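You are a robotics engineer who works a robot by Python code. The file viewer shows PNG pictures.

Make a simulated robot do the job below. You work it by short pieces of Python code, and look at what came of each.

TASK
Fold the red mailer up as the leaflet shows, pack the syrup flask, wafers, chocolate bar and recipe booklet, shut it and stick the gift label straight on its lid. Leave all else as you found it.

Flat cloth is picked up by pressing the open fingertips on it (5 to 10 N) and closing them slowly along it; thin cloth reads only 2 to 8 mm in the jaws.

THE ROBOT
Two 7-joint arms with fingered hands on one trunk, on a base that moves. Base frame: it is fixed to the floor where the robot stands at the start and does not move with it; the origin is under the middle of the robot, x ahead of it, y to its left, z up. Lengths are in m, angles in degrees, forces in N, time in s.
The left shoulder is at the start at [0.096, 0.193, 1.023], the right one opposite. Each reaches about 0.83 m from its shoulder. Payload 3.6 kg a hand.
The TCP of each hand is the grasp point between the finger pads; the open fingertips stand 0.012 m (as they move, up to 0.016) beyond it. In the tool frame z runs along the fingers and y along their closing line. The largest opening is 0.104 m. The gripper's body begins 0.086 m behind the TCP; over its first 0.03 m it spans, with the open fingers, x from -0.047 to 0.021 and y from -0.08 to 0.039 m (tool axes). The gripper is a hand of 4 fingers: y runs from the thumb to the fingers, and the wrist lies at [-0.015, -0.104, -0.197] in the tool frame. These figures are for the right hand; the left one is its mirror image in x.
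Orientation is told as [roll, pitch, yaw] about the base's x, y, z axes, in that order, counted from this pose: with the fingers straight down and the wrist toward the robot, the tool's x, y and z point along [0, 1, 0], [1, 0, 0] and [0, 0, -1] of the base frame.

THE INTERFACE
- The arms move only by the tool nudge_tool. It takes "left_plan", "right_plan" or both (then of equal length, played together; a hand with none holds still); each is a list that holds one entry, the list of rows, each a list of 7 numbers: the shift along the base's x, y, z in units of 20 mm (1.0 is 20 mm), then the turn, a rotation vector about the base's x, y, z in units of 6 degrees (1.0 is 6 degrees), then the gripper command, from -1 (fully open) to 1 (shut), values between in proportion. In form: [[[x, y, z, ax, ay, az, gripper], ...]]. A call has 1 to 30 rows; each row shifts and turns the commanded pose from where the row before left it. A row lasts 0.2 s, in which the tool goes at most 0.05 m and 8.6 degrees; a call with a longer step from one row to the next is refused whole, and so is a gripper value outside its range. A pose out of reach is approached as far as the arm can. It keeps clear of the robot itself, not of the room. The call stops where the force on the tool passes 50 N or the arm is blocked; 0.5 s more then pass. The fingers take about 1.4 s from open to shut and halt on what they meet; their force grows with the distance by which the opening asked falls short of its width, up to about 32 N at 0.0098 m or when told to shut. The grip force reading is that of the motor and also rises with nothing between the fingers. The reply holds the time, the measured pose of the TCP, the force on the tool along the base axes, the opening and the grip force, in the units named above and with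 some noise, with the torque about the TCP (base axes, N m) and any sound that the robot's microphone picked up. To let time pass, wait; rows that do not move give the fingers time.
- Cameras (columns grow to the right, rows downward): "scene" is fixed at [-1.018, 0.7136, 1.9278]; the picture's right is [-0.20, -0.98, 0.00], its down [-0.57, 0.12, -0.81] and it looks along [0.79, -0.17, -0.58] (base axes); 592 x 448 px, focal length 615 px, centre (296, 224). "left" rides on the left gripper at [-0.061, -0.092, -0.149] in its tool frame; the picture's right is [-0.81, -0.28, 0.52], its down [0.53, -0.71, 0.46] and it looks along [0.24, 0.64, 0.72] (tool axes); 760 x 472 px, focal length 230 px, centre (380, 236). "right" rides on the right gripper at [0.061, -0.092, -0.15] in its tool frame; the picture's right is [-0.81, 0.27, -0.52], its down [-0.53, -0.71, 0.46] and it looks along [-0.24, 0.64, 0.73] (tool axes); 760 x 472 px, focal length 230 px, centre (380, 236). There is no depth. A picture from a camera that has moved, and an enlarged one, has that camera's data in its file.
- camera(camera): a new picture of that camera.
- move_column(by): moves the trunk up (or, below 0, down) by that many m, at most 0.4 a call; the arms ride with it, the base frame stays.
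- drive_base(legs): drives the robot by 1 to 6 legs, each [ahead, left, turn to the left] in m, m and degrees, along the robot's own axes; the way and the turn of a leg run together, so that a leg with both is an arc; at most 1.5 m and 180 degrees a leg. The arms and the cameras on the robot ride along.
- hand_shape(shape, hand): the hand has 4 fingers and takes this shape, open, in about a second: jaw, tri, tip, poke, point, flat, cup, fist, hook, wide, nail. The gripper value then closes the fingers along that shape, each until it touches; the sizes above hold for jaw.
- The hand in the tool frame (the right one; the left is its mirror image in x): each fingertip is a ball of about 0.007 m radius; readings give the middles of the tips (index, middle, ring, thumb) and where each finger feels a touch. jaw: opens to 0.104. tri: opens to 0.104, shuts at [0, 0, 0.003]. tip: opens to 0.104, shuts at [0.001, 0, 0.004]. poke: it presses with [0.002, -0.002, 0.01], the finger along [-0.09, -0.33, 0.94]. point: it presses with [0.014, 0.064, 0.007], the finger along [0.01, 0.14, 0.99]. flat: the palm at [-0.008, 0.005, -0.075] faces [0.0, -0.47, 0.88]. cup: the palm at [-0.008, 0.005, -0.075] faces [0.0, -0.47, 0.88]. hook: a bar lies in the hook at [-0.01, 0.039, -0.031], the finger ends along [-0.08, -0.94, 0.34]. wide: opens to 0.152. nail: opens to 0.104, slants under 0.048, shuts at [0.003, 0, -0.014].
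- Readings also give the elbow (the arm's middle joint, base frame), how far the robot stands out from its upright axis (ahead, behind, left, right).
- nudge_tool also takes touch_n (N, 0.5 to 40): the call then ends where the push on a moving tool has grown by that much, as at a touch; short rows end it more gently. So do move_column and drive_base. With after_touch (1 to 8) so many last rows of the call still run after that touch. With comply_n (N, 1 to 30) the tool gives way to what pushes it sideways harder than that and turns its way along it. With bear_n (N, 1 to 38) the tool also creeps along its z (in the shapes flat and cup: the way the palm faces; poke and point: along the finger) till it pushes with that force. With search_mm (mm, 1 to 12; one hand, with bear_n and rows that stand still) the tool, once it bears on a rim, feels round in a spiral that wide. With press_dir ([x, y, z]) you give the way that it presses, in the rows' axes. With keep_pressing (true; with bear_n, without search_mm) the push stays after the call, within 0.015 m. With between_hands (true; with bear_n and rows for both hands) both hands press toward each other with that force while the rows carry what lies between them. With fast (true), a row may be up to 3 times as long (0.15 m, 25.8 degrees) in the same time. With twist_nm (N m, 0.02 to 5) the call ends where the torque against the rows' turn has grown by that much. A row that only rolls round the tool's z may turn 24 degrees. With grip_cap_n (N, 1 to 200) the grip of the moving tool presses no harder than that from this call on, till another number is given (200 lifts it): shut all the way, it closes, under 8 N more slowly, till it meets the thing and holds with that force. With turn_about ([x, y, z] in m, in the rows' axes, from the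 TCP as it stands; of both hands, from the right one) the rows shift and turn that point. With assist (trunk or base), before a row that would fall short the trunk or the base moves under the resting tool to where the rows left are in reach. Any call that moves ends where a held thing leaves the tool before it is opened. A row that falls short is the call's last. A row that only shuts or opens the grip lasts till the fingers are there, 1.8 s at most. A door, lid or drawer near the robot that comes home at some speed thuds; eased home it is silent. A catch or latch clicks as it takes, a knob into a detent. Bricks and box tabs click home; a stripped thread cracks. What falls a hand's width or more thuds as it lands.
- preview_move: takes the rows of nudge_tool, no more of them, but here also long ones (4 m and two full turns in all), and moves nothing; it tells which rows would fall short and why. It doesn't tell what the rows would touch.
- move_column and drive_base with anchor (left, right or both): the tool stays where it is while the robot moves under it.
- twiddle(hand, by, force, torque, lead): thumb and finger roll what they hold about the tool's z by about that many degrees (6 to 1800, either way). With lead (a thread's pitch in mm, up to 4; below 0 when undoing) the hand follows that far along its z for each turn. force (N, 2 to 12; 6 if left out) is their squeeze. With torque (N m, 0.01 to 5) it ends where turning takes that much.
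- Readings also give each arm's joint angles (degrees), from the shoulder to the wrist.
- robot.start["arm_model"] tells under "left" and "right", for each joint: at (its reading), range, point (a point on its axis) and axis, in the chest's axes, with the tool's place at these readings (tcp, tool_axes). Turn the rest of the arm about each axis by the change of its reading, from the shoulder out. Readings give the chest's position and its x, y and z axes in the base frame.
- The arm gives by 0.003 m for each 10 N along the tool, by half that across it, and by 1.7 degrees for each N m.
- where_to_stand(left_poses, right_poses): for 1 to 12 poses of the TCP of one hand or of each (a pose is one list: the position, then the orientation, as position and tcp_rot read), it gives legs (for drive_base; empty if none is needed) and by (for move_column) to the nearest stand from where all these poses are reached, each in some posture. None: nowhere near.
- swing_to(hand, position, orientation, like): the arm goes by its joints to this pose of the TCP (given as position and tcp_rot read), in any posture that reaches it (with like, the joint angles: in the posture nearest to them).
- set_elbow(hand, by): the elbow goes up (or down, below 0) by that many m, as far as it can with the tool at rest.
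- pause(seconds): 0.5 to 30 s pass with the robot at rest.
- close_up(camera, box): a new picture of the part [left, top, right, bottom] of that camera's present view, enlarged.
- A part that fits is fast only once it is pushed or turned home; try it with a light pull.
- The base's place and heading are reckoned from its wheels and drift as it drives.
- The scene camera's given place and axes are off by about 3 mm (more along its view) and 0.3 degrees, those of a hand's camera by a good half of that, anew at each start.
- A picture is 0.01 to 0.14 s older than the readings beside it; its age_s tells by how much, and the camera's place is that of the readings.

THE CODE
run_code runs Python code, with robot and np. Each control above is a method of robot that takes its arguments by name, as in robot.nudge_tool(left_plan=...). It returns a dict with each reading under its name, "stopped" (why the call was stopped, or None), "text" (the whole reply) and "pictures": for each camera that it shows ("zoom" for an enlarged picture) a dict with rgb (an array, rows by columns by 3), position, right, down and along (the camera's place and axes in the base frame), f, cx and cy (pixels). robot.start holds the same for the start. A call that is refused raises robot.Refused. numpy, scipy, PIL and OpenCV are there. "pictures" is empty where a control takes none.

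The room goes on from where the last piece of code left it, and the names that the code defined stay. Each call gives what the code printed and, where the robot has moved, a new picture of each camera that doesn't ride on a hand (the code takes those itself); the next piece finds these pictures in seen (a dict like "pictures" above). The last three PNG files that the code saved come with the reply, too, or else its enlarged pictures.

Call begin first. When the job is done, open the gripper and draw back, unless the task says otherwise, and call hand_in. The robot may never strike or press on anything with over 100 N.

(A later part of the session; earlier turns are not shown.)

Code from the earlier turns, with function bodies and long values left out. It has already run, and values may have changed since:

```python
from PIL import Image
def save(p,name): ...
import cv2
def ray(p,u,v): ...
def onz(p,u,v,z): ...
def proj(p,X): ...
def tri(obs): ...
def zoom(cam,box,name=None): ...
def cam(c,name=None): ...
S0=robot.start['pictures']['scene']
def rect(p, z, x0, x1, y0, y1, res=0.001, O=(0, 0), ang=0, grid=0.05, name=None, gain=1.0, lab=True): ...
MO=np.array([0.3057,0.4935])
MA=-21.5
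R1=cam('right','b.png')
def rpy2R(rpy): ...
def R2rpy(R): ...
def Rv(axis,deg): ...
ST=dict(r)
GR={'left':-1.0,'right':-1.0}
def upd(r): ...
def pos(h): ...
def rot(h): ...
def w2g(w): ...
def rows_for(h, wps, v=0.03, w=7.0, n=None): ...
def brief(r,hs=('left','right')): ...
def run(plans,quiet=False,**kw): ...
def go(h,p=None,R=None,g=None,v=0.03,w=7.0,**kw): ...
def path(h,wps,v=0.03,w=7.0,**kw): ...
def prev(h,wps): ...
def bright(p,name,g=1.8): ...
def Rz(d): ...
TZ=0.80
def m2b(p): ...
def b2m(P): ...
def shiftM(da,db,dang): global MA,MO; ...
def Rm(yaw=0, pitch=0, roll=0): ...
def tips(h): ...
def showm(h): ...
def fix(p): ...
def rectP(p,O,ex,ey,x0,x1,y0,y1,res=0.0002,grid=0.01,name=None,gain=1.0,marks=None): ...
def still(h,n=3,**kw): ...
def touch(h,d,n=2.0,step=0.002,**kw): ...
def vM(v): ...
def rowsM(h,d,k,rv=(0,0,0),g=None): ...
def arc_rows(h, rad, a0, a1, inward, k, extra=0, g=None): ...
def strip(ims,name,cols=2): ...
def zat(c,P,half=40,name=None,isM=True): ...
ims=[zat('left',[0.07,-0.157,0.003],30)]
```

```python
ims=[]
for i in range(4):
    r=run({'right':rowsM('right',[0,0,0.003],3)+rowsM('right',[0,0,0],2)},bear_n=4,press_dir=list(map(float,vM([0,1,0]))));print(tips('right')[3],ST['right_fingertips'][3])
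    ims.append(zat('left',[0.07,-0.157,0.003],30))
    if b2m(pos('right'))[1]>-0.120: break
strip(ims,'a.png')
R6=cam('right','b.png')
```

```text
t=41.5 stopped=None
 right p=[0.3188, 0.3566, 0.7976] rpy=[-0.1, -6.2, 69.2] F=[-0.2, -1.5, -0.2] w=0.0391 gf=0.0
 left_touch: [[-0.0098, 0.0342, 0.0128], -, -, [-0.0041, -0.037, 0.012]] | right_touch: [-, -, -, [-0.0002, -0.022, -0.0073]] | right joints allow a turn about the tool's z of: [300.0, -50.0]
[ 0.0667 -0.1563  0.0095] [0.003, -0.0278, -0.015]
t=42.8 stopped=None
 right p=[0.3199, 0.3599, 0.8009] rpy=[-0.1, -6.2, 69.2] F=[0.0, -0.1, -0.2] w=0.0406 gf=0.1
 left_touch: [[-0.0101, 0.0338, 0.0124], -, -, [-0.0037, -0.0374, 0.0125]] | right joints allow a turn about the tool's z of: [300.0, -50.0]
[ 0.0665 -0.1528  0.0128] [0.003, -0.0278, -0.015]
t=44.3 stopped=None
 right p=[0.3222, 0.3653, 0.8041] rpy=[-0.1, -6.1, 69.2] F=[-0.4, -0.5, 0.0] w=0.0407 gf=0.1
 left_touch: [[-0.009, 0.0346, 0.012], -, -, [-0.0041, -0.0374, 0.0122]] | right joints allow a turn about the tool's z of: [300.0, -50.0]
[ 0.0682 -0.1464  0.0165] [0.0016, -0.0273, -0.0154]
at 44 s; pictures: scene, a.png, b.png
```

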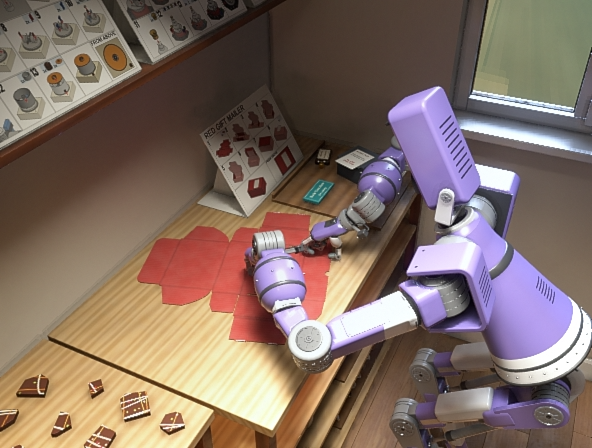

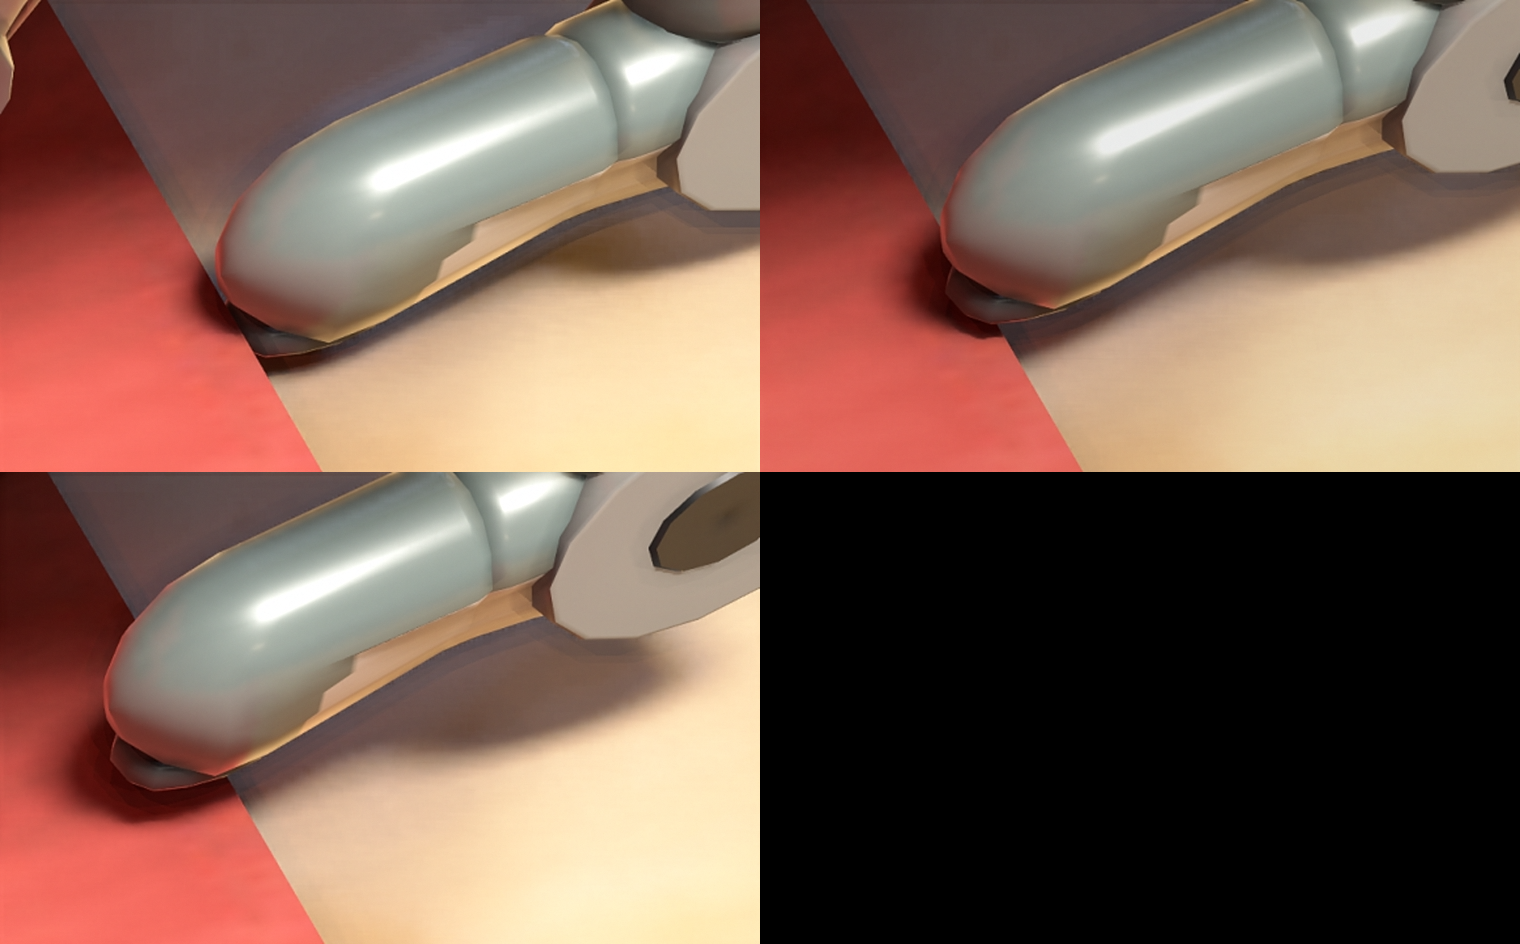

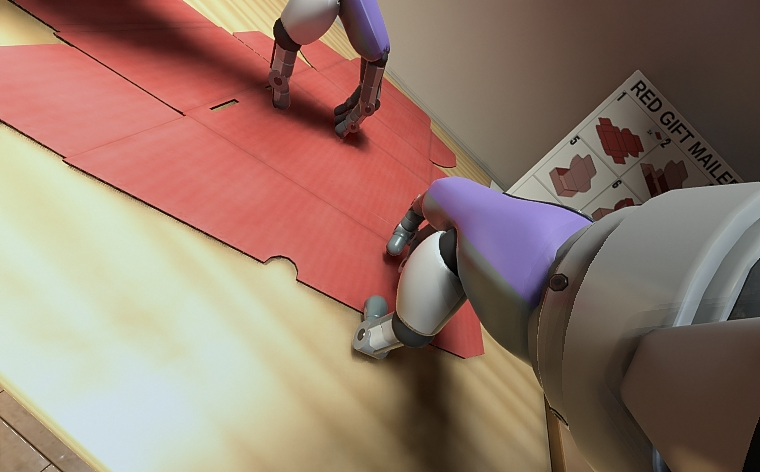

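```python
go('right',m2b([0.10,-0.13,0.08]),Rm(0,0),quiet=True)
upd(robot.hand_shape(shape='jaw',hand='right'));GR['right']=-1
go('left',m2b([-0.10,0.02,0.10]),quiet=True)
def panels(A):
    # A: dict of crease angles (deg); returns dict name -> polygon (M frame, mid-plane)
    g=lambda k:A.get(k,0.0)
    z0=0.0015;out={}
    def child(T,p,axis,ang):
        R,t=T;return (R@Rv(axis,ang) if abs(ang)>0 else R,t+R@np.array(p,float))
    def poly(T,pts): return np.array([T[1]+T[0]@np.array([x,y,0.]) for x,y in pts])
    B=(np.eye(3),np.array([0,0,z0]))
    out['base']=poly(B,[(-.1175,-.0765),(.1175,-.0765),(.1175,.0765),(-.1175,.0765)])
    for s in(-1,1):
        for t in(-1,1): out['slot%d%d'%(s,t)]=poly(B,[(s*.109,t*.025),(s*.1135,t*.025),(s*.1135,t*.056),(s*.109,t*.056)])
    for nm,t in(('f',-1),('b',1)):
        Hh=.078
        T=child(B,[0,t*.0765,0],[t,0,0],g(nm))
        out[nm]=poly(T,[(-.1145,0),(.1145,0),(.1145,t*Hh),(-.1145,t*Hh)])
        for sn,s in(('l',-1),('r',1)):
            E=child(T,[s*.1145,0,0],[0,-s,0],g('e'+nm+sn))
            out['e'+nm+sn]=poly(E,[(0,t*.003),(s*.070,t*.003),(s*.0735,t*.007),(s*.0735,t*.059),(s*.048,t*.072),(0,t*.076)])
        if nm=='b':
            Ld=child(T,[0,Hh,0],[1,0,0],g('lid'))
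            out['lid']=poly(Ld,[(-.107,0),(.107,0),(.107,.149),(-.107,.149)])
            K=child(Ld,[0,.149,0],[1,0,0],g('tuck'))
            out['tuck']=poly(K,[(-.103,0),(.103,0),(.103,.054),(.097,.067),(.084,.072),(-.084,.072),(-.097,.067),(-.103,.054)])
            for sn,s in(('l',-1),('r',1)):
                D=child(Ld,[s*.107,0,0],[0,-s,0],g('d'+sn))
                out['d'+sn]=poly(D,[(0,.002),(s*.018,.007),(s*.036,.020),(s*.055,.042),(s*.070,.066),(s*.070,.118),(0,.143)])
    for sn,s in(('l',-1),('r',1)):
        T=child(B,[s*.1175,0,0],[0,-s,0],g('s'+sn))
        out['s'+sn]=poly(T,[(0,-.0775),(s*.078,-.0775),(s*.078,.0775),(0,.0775)])
        U=child(T,[s*.078,0,0],[0,-s,0],g('i'+sn)/2)
        V=child(U,[s*.006,0,0],[0,-s,0],g('i'+sn)/2)
        out['i'+sn]=poly(V,[(0,-.074),(s*.0775,-.071),(s*.0775,.071),(0,.074)])
    return out
ANG={}
def overlay(p,name=None,A=None,only=None,gain=1.0,scale=1):
    im=np.clip(np.asarray(p['rgb']).astype(float)*gain,0,255).astype(np.uint8).copy()
    if scale!=1: im=cv2.resize(im,None,fx=scale,fy=scale,interpolation=cv2.INTER_CUBIC)
    for k,P in panels(ANG if A is None else A).items():
        if only and k not in only: continue
        X=np.array([m2b(q) for q in P])
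        if ((X-p['position'])@p['along']).min()<0.02: continue
        uv=(proj(p,X)*scale-0.5)*16
        cv2.polylines(im,[np.round(uv).astype(np.int32)],True,(0,255,255),1,cv2.LINE_AA,4)
    if name: Image.fromarray(im).save(name)
    return im
def redmask(rgb):
    x=np.asarray(rgb).astype(float);return (x[...,0]>1.35*x[...,1]+8)&(x[...,1]<1.25*x[...,2]+6)
def woodmask(rgb):
    x=np.asarray(rgb).astype(float);return (x[...,0]<1.5*x[...,1])&(x[...,1]>1.18*x[...,2]+4)&(x[...,0]>=x[...,1]-3)&(x[...,0]>70)
L3=cam('left');R6=cam('right')
overlay(L3,'a.png',scale=1.5);overlay(R6,'b.png',scale=1.5)
rect(L3,0.803,-0.32,0.32,-0.2,0.42,res=0.0008,O=MO,ang=MA,grid=0.05,name='c.png');
```

```text
at 49 s; pictures: scene, a.png, b.png, c.png
```

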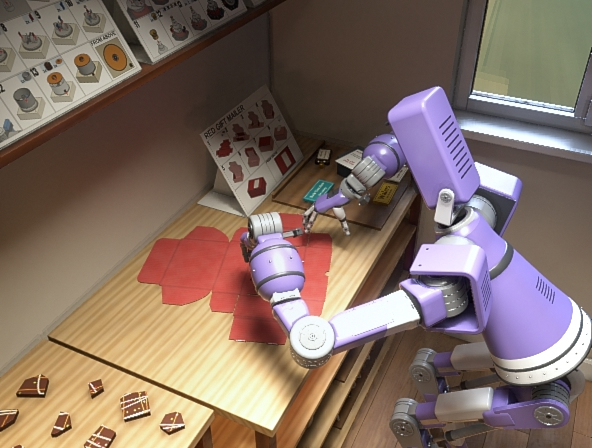

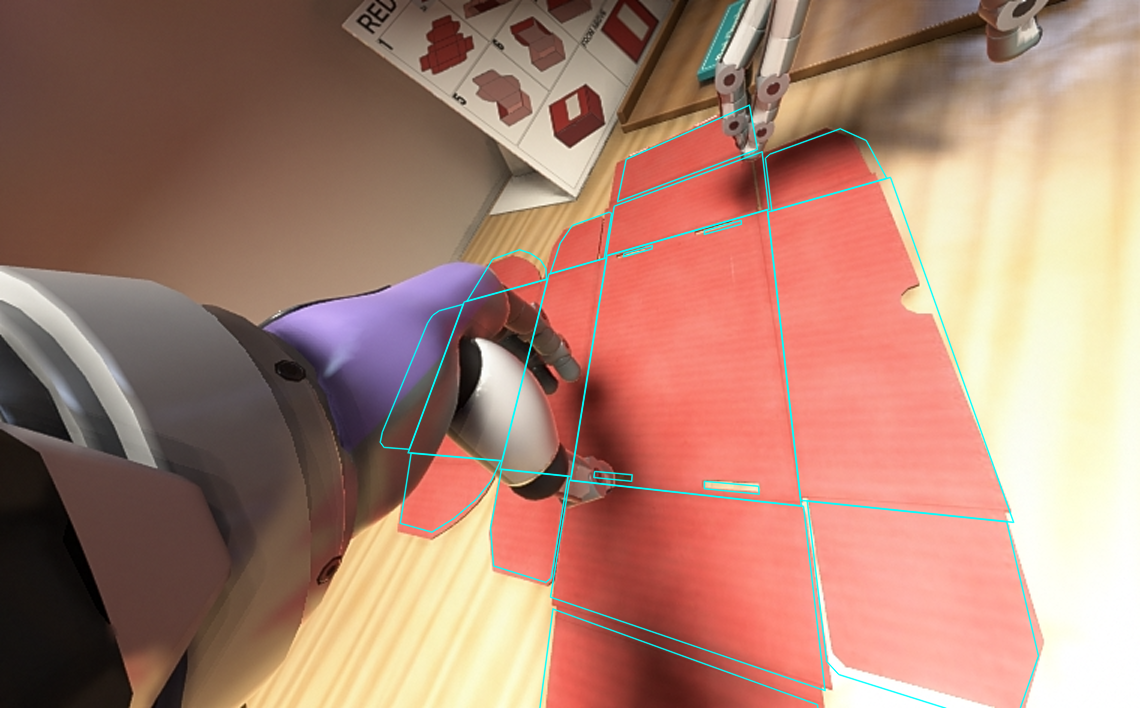

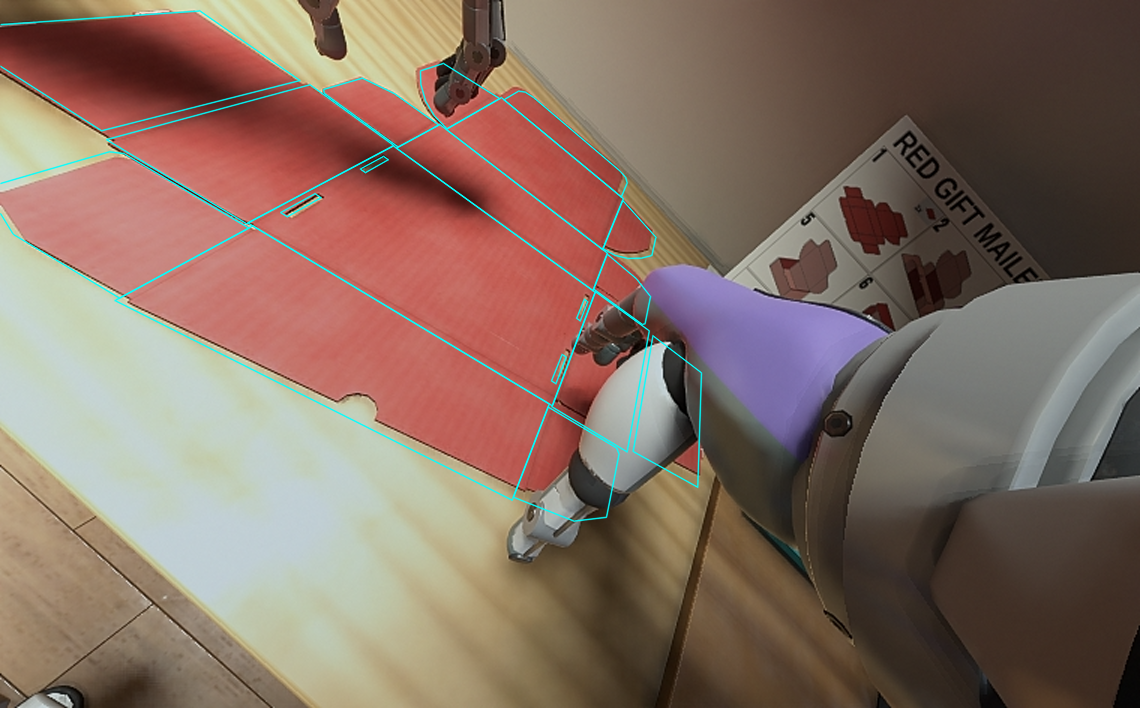

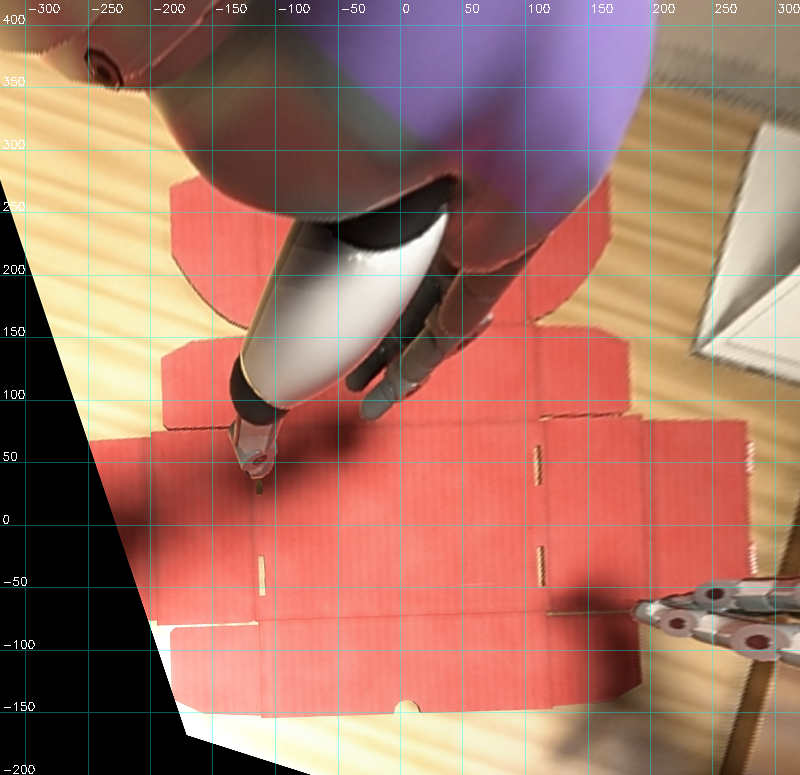

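```python
shiftM(0,0.0037,1.9)
def hold(h,p,R,w=0.09,N=20):
    go(h,m2b([p[0],p[1],max(0.04,b2m(pos(h))[2])]),R,g=w2g(w),quiet=True)
    go(h,m2b([p[0],p[1],0.018]),R,quiet=True)
    r=still(h,5,bear_n=N,keep_pressing=True)
    return r
hold('left',[-0.01,0.03],Rm(-80),0.09,20);showm('left')
go('right',m2b([0.035,-0.14,0.04]),Rm(0,12),g=w2g(0.05));showm('right')
```

```text
t=54.7 stopped=None
 left p=[0.3024, 0.5377, 0.8134] rpy=[0.4, -1.2, -8.7] F=[-0.4, 1.0, 19.7] w=0.0891 gf=0.0
 left_touch: [-, [0.0072, 0.0527, 0.0123], -, [-0.003, -0.0598, 0.0094]] | left joints allow a turn about the tool's z of: [70.0, -180.0]
left M pos [-0.0087  0.0332  0.0134] tips
 [[ 0.0432  0.0364  0.0103]
 [ 0.0401  0.0531  0.0106]
 [ 0.0394  0.0689  0.014 ]
 [-0.0615  0.0236  0.0098]]
t=55.8 stopped=None
 right p=[0.288, 0.3602, 0.8427] rpy=[0.1, -11.8, 70.9] F=[0.0, 0.3, -1.1] w=0.0528 gf=12.8
 left_touch: [-, [0.0084, 0.0532, 0.0125], -, [-0.0008, -0.0558, 0.0087]] | right joints allow a turn about the tool's z of: [290.0, -50.0]
right M pos [ 0.035  -0.1395  0.0427] tips
 [[ 0.0289 -0.1047  0.0464]
 [ 0.046  -0.1044  0.0457]
 [ 0.0627 -0.1053  0.0497]
 [ 0.0358 -0.1679  0.0342]]
at 56 s; pictures: scene
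```

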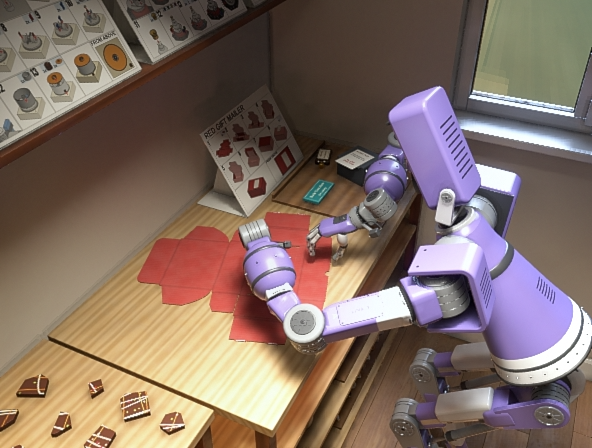

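```python
go('right',m2b([0.035,-0.142,0.022]),Rm(0,12))
r=touch('right',[0,0,-0.012],1.5,step=0.001);showm('right')
ims=[zat('left',[0.035,-0.157,0.003],45)]
r=touch('right',vM([0,0.016,0]),4,step=0.001);showm('right')
ims.append(zat('left',[0.035,-0.157,0.003],45))
r=still('right',4,bear_n=6,press_dir=list(map(float,vM([0,1,0]))));showm('right')
ims.append(zat('left',[0.035,-0.157,0.003],45))
ims.append(zat('scene',[0.035,-0.157,0.003],30))
strip(ims,'a.png')
```

```text
t=56.5 stopped=None
 right p=[0.2871, 0.3572, 0.8201] rpy=[0.1, -11.9, 71.4] F=[-0.1, -0.8, -0.4] w=0.0492 gf=0.1
 left_touch: [[-0.0077, 0.0524, 0.0112], [0.008, 0.0525, 0.0106], -, [-0.0024, -0.057, 0.0096]] | right joints allow a turn about the tool's z of: [290.0, -60.0]
t=57.9 stopped=stopped in row 4 (right hand): the force on the tool changed by as much as was asked; the commanded pose now lies on the row's line, as far along as the tool got
 right p=[0.2861, 0.3573, 0.8196] rpy=[0.1, -11.8, 71.4] F=[0.4, -0.5, 2.5] w=0.0498 gf=0.1
 left_touch: [[-0.0076, 0.0515, 0.0111], [0.0079, 0.053, 0.011], -, [-0.0023, -0.0583, 0.0097]] | right_touch: [-, -, -, [0.0035, -0.0358, 0.0125]] | right joints allow a turn about the tool's z of: [290.0, -60.0] | stopped in row 4 (right hand): the force on the tool changed by as much as was asked; the commanded pose now lies on the row's line, as far along as the tool got
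right M pos [ 0.0342 -0.1428  0.0196] tips
 [[ 0.0286 -0.1106  0.0224]
 [ 0.0451 -0.1104  0.0236]
 [ 0.0612 -0.1113  0.026 ]
 [ 0.0337 -0.1737  0.0098]]
t=61.6 stopped=None
 right p=[0.2909, 0.3714, 0.8197] rpy=[0.1, -11.8, 71.4] F=[-0.1, -0.8, 2.3] w=0.0506 gf=0.0
 left_touch: [[-0.0066, 0.0517, 0.0111], [0.0079, 0.0529, 0.0108], -, [-0.0016, -0.0596, 0.0086]] | right_touch: [-, -, -, [0.0024, -0.0358, 0.0121]] | right joints allow a turn about the tool's z of: [290.0, -50.0]
right M pos [ 0.0341 -0.1279  0.0197] tips
 [[ 0.0286 -0.0958  0.0225]
 [ 0.0451 -0.0955  0.0237]
 [ 0.0612 -0.0964  0.0261]
 [ 0.0344 -0.1605  0.0096]]
t=62.7 stopped=None
 right p=[0.292, 0.3751, 0.8191] rpy=[0.1, -11.8, 71.4] F=[-0.7, -1.9, 3.0] w=0.0504 gf=0.0
 left_touch: [[-0.0065, 0.0517, 0.0107], [0.0082, 0.053, 0.0116], -, [-0.0021, -0.0592, 0.0096]] | right_touch: [-, -, -, [-0.0003, -0.0344, 0.0099]] | right joints allow a turn about the tool's z of: [290.0, -50.0]
right M pos [ 0.034  -0.1241  0.0191] tips
 [[ 0.0284 -0.0919  0.0219]
 [ 0.0449 -0.0917  0.0231]
 [ 0.0611 -0.0925  0.0255]
 [ 0.0338 -0.1553  0.0105]]
at 63 s; pictures: scene, a.png
```

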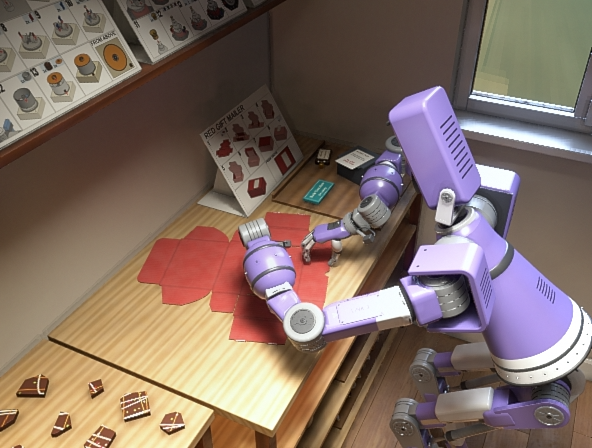

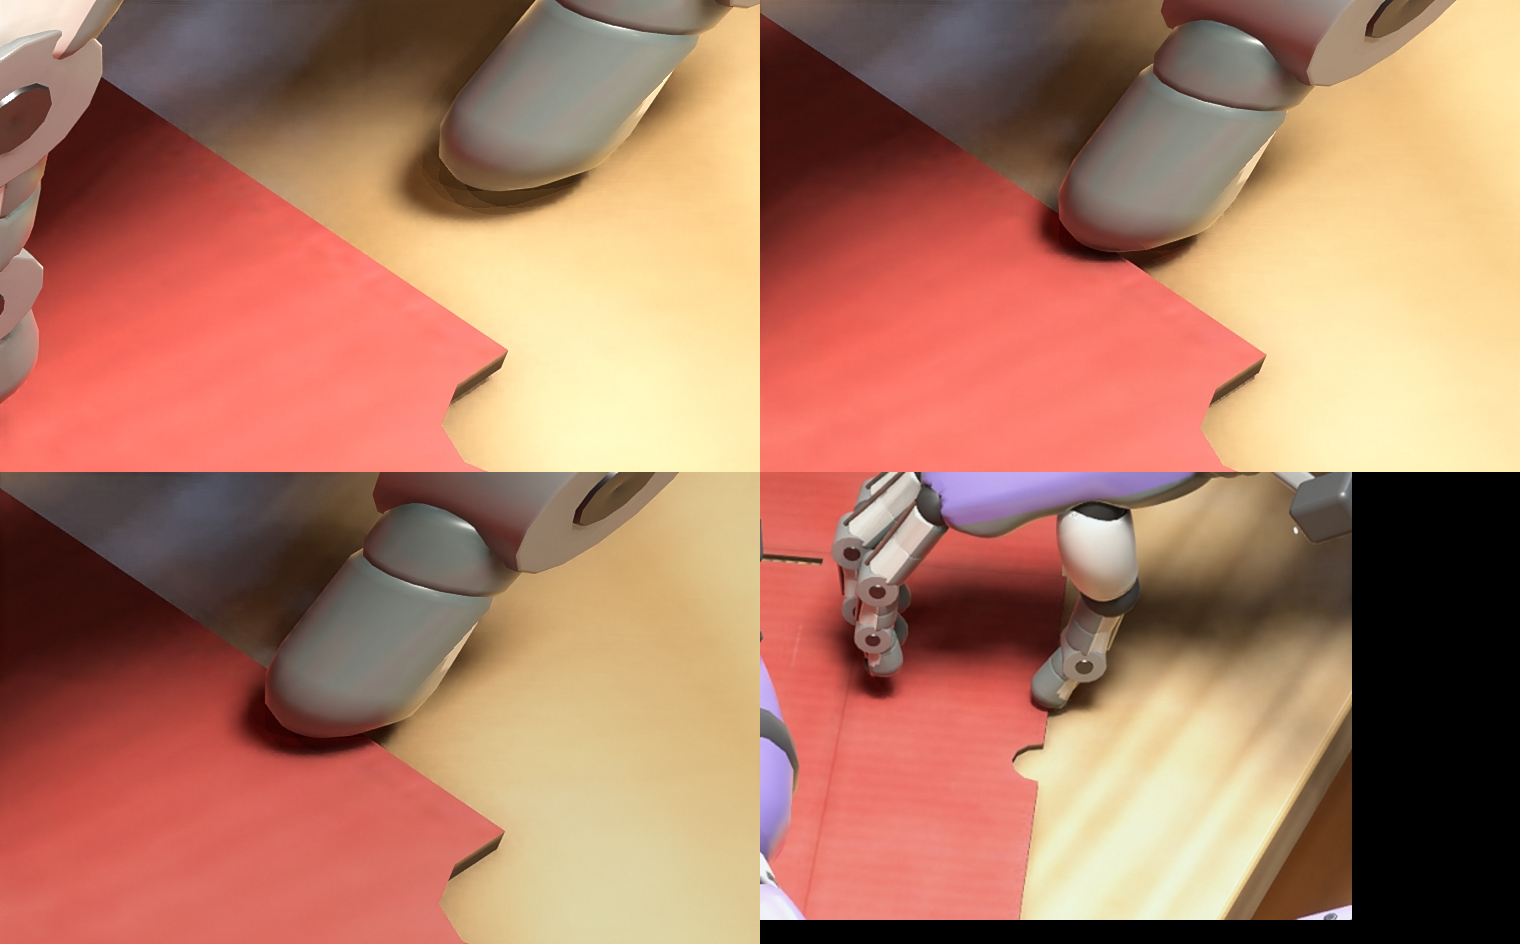

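```python
import time
go('right',m2b([0.035,-0.14,0.04]),Rm(0,0),quiet=True)
upd(robot.hand_shape(shape='nail',hand='right'));GR['right']=-1
ims=[]
for w in(0.075,0.062,0.052,0.02):
    go('right',g=w2g(w),quiet=True);still('right',3,quiet=True);print(w,ST['right_grip_width'],ST['right_fingertips'])
    z=zat('scene',b2m(pos('right'))+[0,0,0.015],36);Rr=rot('right')
    ims.append(rectP(z,pos('right')+Rr[:,0]*0.002,Rr[:,1],-Rr[:,2],-0.075,0.075,-0.02,0.05))
strip(ims,'a.png')
```

```text
0.075 0.076 [[0.0002, 0.0452, 0.0042], [-0.0088, -0.0036, -0.0461], [-0.0247, -0.0067, -0.0547], [0.0, -0.0461, 0.0033]]
0.062 0.0622 [[0.0003, 0.0378, -0.0027], [-0.0083, -0.0028, -0.0479], [-0.0247, -0.0067, -0.0547], [-0.0002, -0.0392, -0.0042]]
0.052 0.0522 [[0.0, 0.0328, -0.0109], [-0.0086, -0.0028, -0.0469], [-0.0247, -0.0067, -0.0547], [0.0002, -0.0342, -0.0121]]
0.02 0.0196 [[0.0028, 0.0171, -0.0146], [-0.0085, -0.0037, -0.0468], [-0.0247, -0.0067, -0.0547], [0.0014, -0.0178, -0.0148]]
at 72 s; pictures: scene, a.png
```

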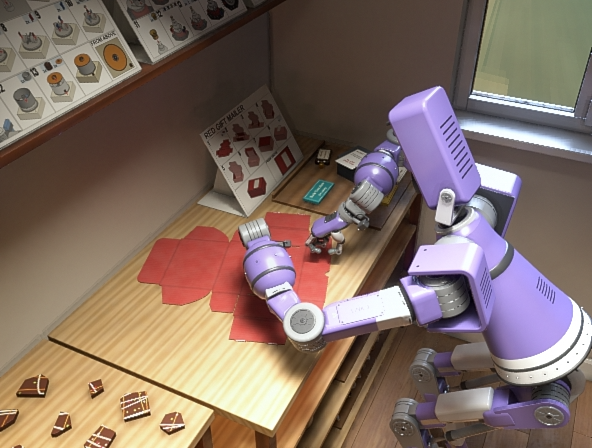

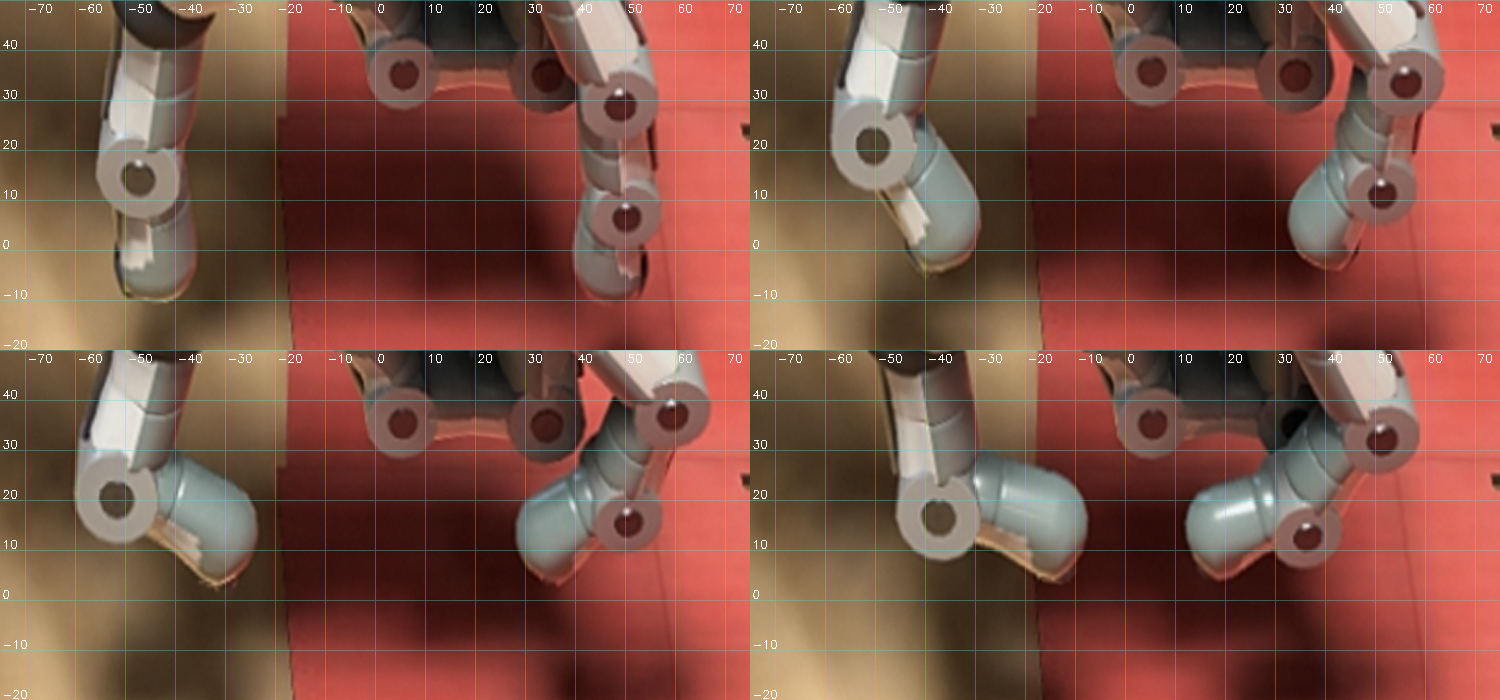

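```python
go('right',m2b([0.035,-0.135,0.02]),Rm(0,6),g=w2g(0.05),quiet=True);still('right',3,quiet=True)
go('right',m2b([0.035,-0.135,0.004]),quiet=True)
r=still('right',4,bear_n=4,press_dir=[0,0,-1]);showm('right')
ims=[]
for i in range(6):
    r=run({'right':rowsM('right',[0,0.003,0],3)+rowsM('right',[0,0,0],2)},bear_n=4,press_dir=[0,0,-1],quiet=True)
    F=Rz(-MA)@np.array(r['right_wrist_force']);print(b2m(pos('right')),tips('right')[3],F,r.get('right_touch'),r['left_wrist_force'])
    ims.append(zat('left',[0.035,-0.157,0.003],39))
    if F[1]<-8: break
strip(ims[-4:],'a.png')
```

```text
t=75.3 stopped=None
 right p=[0.2893, 0.3647, 0.7965] rpy=[0.0, -5.9, 71.0] F=[-0.2, 0.1, 2.9] w=0.0495 gf=0.1
 left_touch: [[-0.006, 0.0511, 0.0109], [0.0079, 0.0521, 0.0114], -, [-0.0025, -0.0587, 0.0087]] | right_touch: [-, -, -, [-0.0033, -0.0279, -0.0045]] | right joints allow a turn about the tool's z of: [290.0, -50.0]
right M pos [ 0.0348 -0.1348 -0.0035] tips
 [[ 0.0336 -0.1035  0.0118]
 [ 0.0433 -0.1433  0.0427]
 [ 0.0595 -0.1472  0.0502]
 [ 0.0339 -0.1697  0.0073]]
[ 0.0347 -0.133  -0.0013] [ 0.0335 -0.1674  0.0081] [-0.5933 -1.0479  3.8   ] [None, None, None, [-0.0031, -0.0286, -0.0055]] [0.3, -0.5, 19.0]
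[ 0.0336 -0.1295 -0.0006] [ 0.0343 -0.1638  0.0092] [-0.4248 -2.4697  4.5   ] [None, None, None, [-0.0032, -0.028, -0.0043]] [0.7, -0.2, 19.2]
[ 0.034  -0.1254 -0.0002] [ 0.0327 -0.159   0.0096] [ 0.3623 -1.9897  2.4   ] [None, None, None, [-0.0016, -0.0292, -0.0042]] [0.6, 0.8, 19.7]
[ 0.0338 -0.1249 -0.0012] [ 0.033  -0.1608  0.0078] [ 0.8352 -6.1606  4.3   ] [None, None, None, [-0.0022, -0.0293, -0.0059]] [0.9, 1.0, 18.4]
[ 0.033  -0.1241 -0.0012] [ 0.0334 -0.1603  0.009 ] [  0.6826 -11.2847   3.6   ] [None, None, None, [-0.0019, -0.0298, -0.0055]] [0.3, 1.7, 18.8]
at 82 s; pictures: scene, a.png
```

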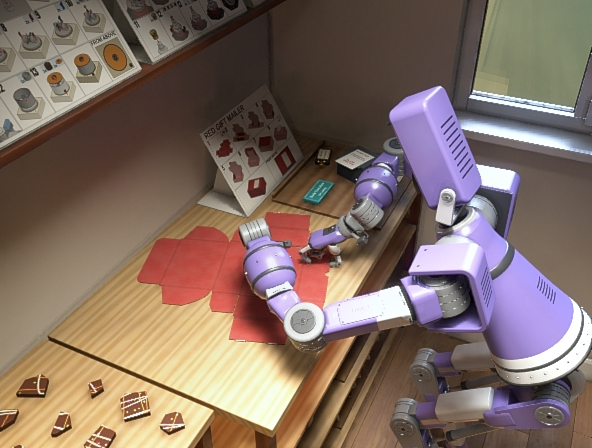

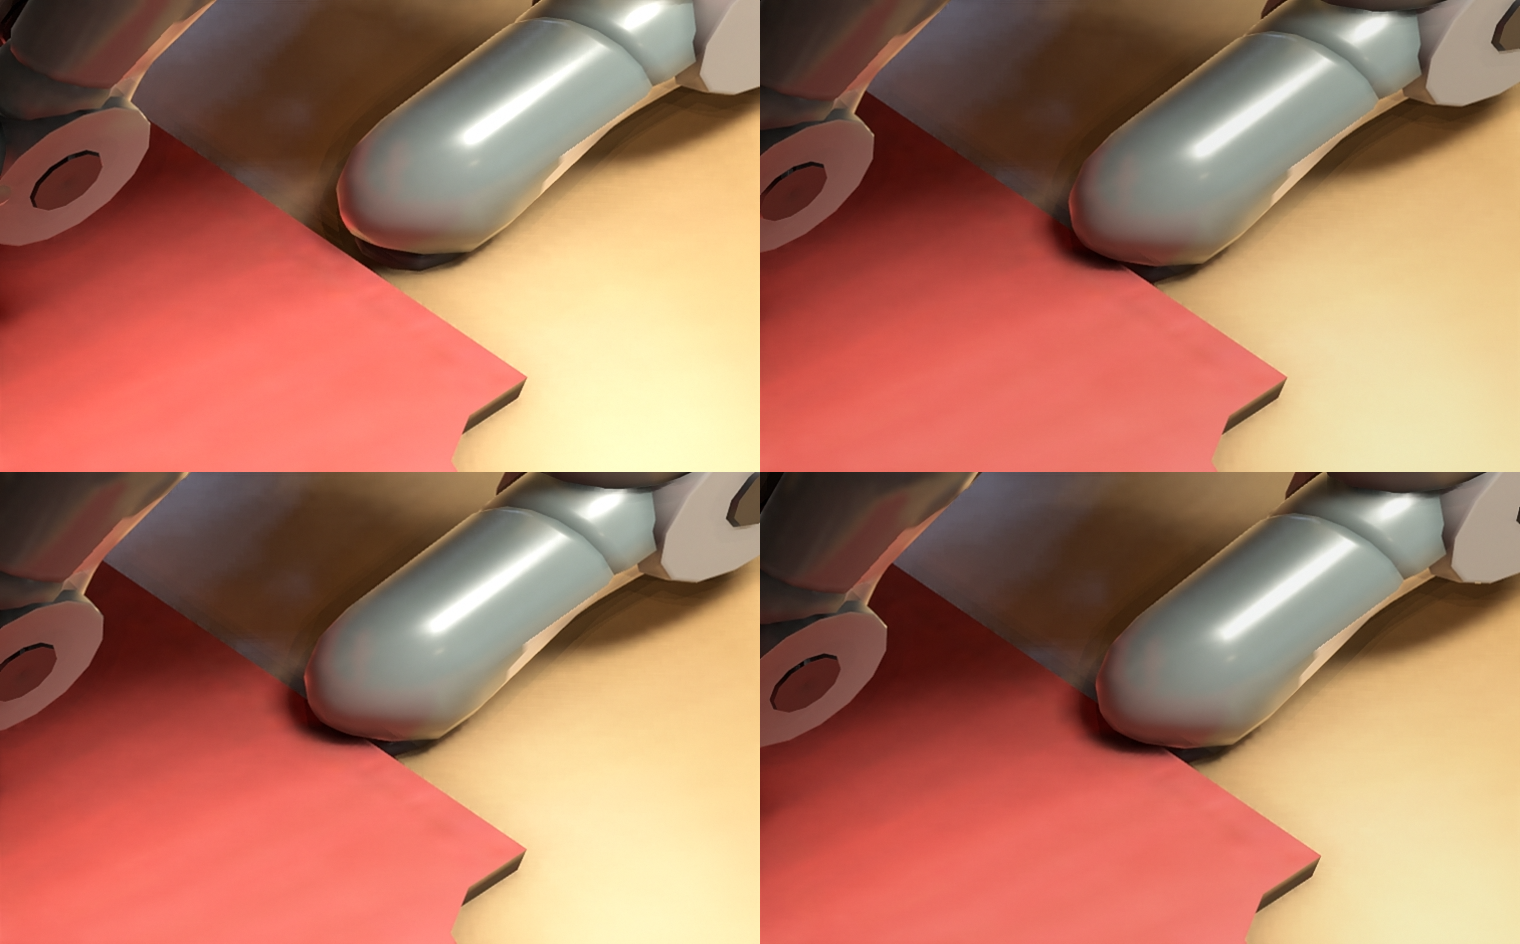

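```python
def FM(h): return Rz(-MA)@np.array(ST[h+'_wrist_force'])
ims=[]
for i in range(4):
    r=run({'right':arc_rows('right',0.0785,i*3,i*3+3,[0,1,0],3)+rowsM('right',[0,0,0],2)},quiet=True)
    print(b2m(pos('right')),tips('right')[3],FM('right'),r.get('right_touch'),r['left_wrist_force'])
    ims.append(zat('left',[0.035,-0.157,0.003],39))
    if FM('right')[1]>-1.5: break
strip(ims[-4:],'a.png')
```

```text
[ 0.0341 -0.1241  0.0004] [ 0.0325 -0.1582  0.0098] [  1.7513 -10.3915  -1.    ] [None, None, None, [-0.0024, -0.0288, -0.0045]] [-0.3, 2.9, 19.2]
[ 0.0343 -0.124   0.0037] [ 0.035  -0.1581  0.0132] [  1.719  -10.2968  -0.9   ] [None, None, None, [-0.0036, -0.0286, -0.0043]] [0.9, 2.0, 19.8]
[ 0.034  -0.1193  0.0108] [ 0.033  -0.1534  0.0199] [ 0.7871  0.4801 -0.8   ] None [0.4, 2.0, 19.3]
at 85 s; pictures: scene, a.png
```

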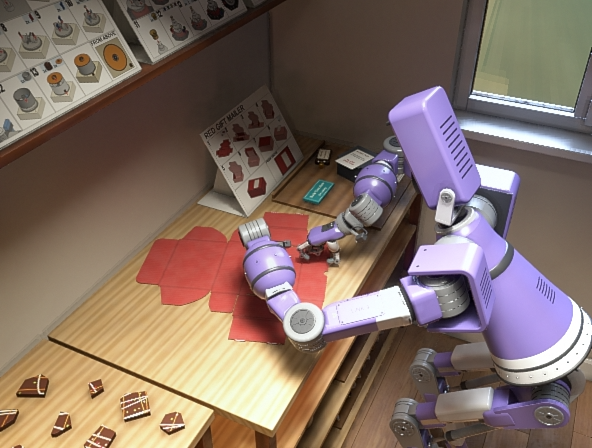

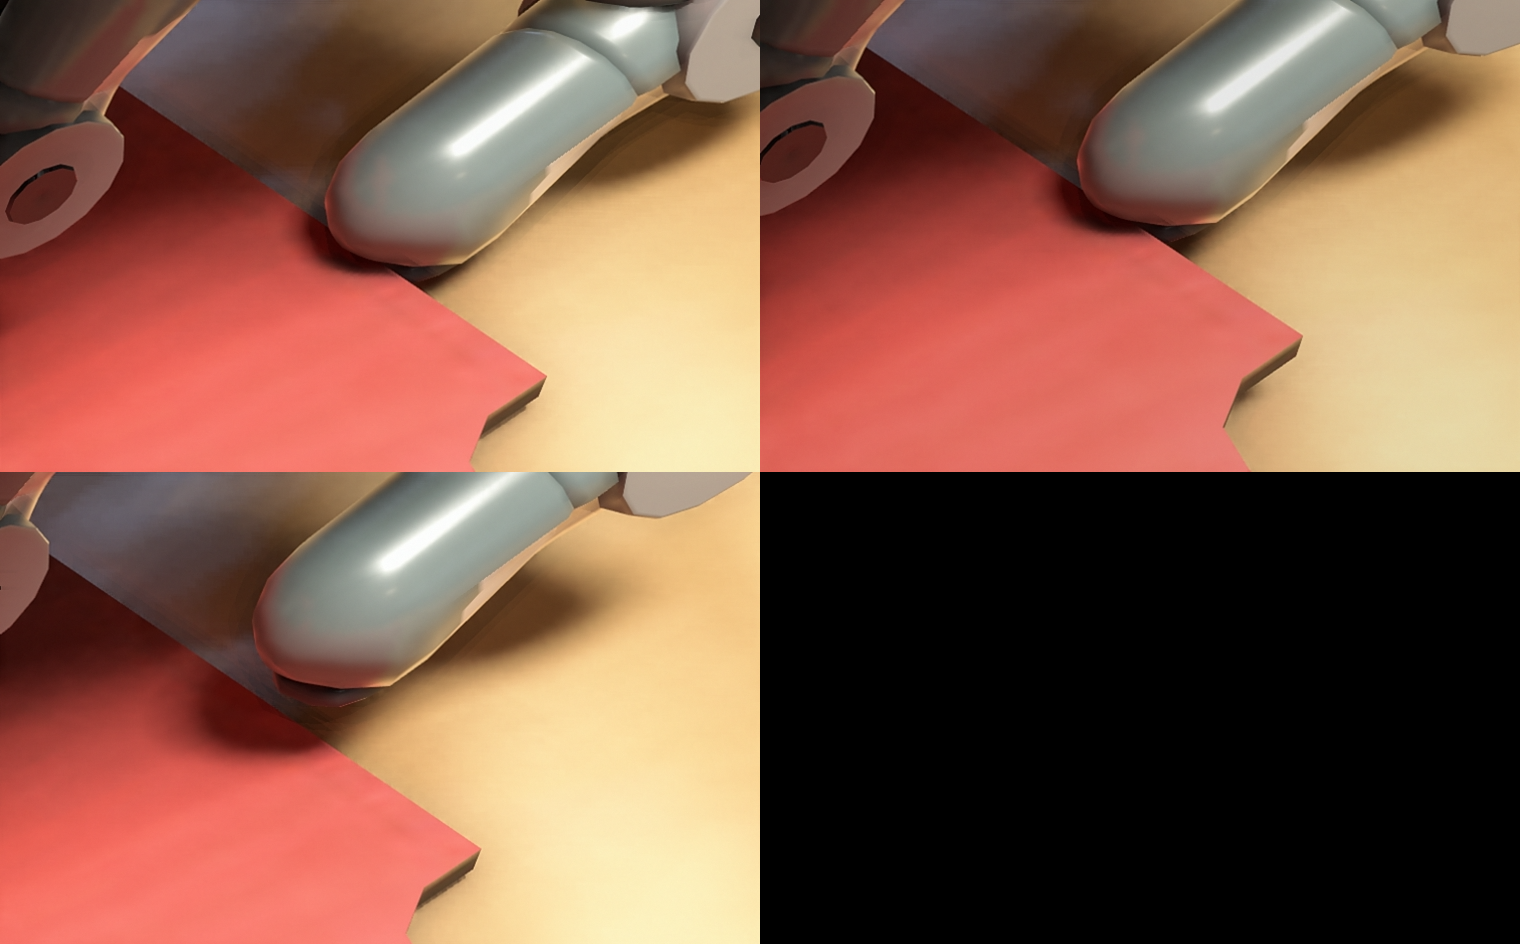

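```python
go('right',m2b([0.16,-0.13,0.12]),Rm(0,0),quiet=True)
upd(robot.hand_shape(shape='jaw',hand='right'));GR['right']=-1
TA=-35.9
rect(R1,0.80,-0.3,0.8,0.25,1.05,res=0.001,O=(0,0),ang=TA,grid=0.05,name='a.png')
rect(fix(S0),0.80,-0.7,0.8,0.25,1.1,res=0.0013,O=(0,0),ang=TA,grid=0.05,name='b.png')
def b2t(P): return Rz(-TA)@np.asarray(P,float)-[0,0,TZ]
def t2b(p): return Rz(TA)@np.asarray(p,float)+[0,0,TZ]
print(b2t(m2b([0,0,0])),MA-TA)
```

```text
[-0.0523  0.5837  0.    ] 17.049999999999997
at 88 s; pictures: scene, a.png, b.png
```

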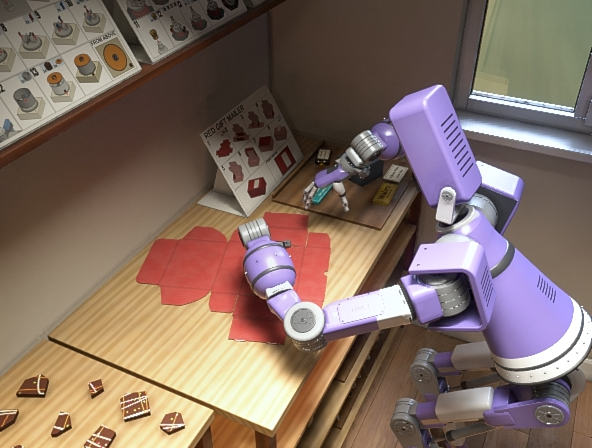

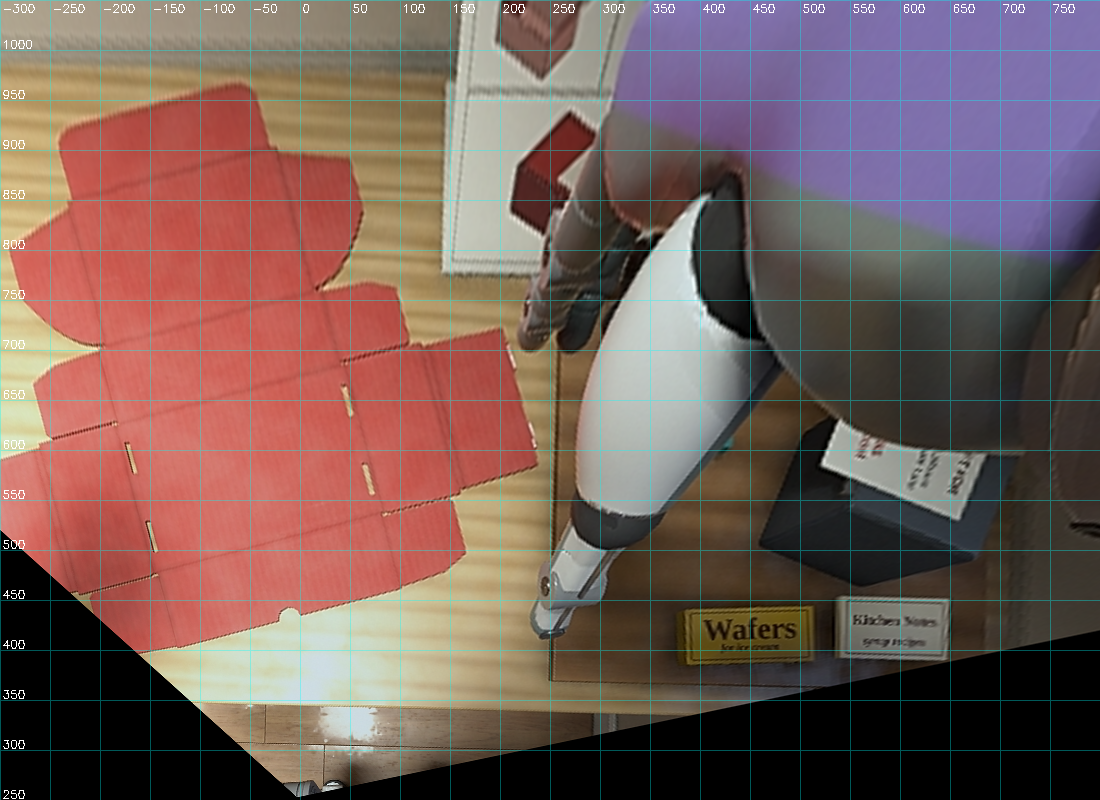

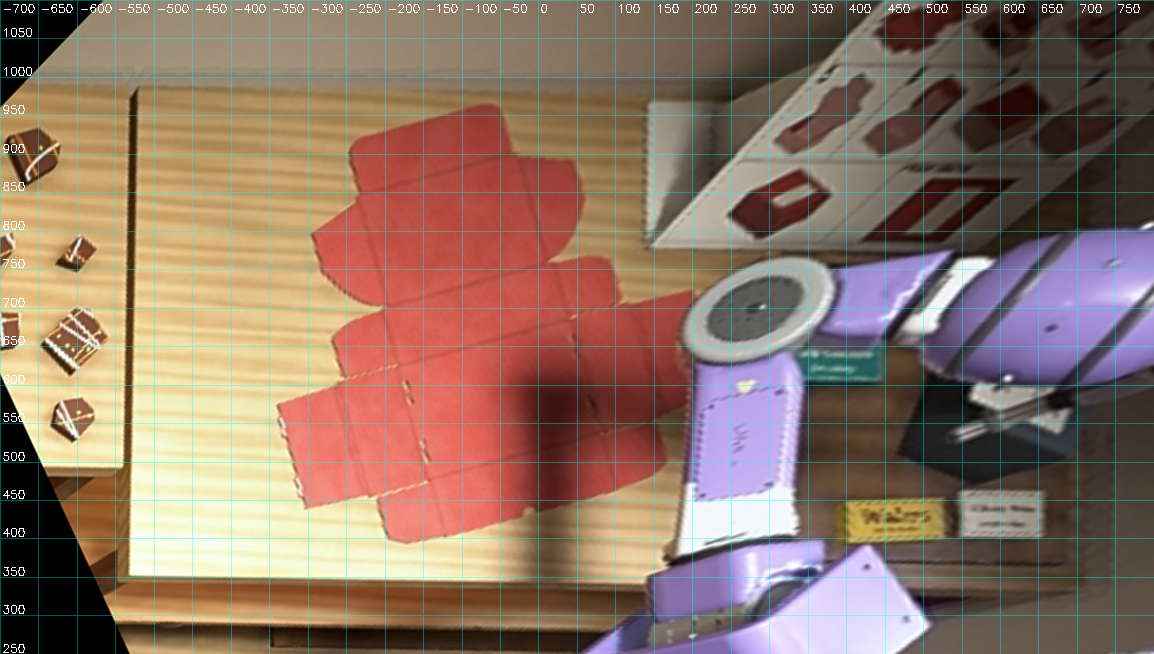

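```python
TA=-36.8
def drag(h,target_t,target_MA,N=8,step=0.006):
    global MO,MA
    p0=pos(h);m0=b2m(p0);R0=rot(h);MO0,MA0=MO.copy(),MA
    c0=np.array([*MO,TZ]);c1=t2b([*target_t,0]);dA=target_MA-MA
    k=int(max(np.linalg.norm(c1-c0)/step,abs(dA)/1.5,3));k=min(k,28)
    rows=[];pp=p0
    for i in range(1,k+1):
        q=c0+(c1-c0)*i/k+Rz(MA0+dA*i/k)@m0
        rows.append([*map(float,(q-pp)/0.02*[1,1,0]),0,0,float(dA/k/6),GR[h]]);pp=q
    r=run({h:rows},bear_n=N)
    MO=c1[:2];MA=target_MA
    return r
still('left',4,bear_n=8,keep_pressing=True)
drag('left',(-0.09,0.53),TA)
R7=cam('right');overlay(R7,'a.png',scale=1.5);
```

```text
t=89.4 stopped=None
 left p=[0.3012, 0.5365, 0.8141] rpy=[0.2, -0.6, -8.7] F=[-0.1, 1.9, 9.4] w=0.0903 gf=2.1
 left_touch: [-, [0.0081, 0.054, 0.0114], -, [-0.0015, -0.0553, 0.0093]] | left joints allow a turn about the tool's z of: [70.0, -180.0]
t=92.2 stopped=None
 left p=[0.2576, 0.5092, 0.8144] rpy=[0.2, -0.1, -26.6] F=[1.8, 2.7, 6.1] w=0.088 gf=0.9
 left_touch: [-, [0.0089, 0.0529, 0.0104], -, [-0.0008, -0.0512, 0.012]] | left joints allow a turn about the tool's z of: [130.0, -200.0]
at 92 s; pictures: scene, a.png
```

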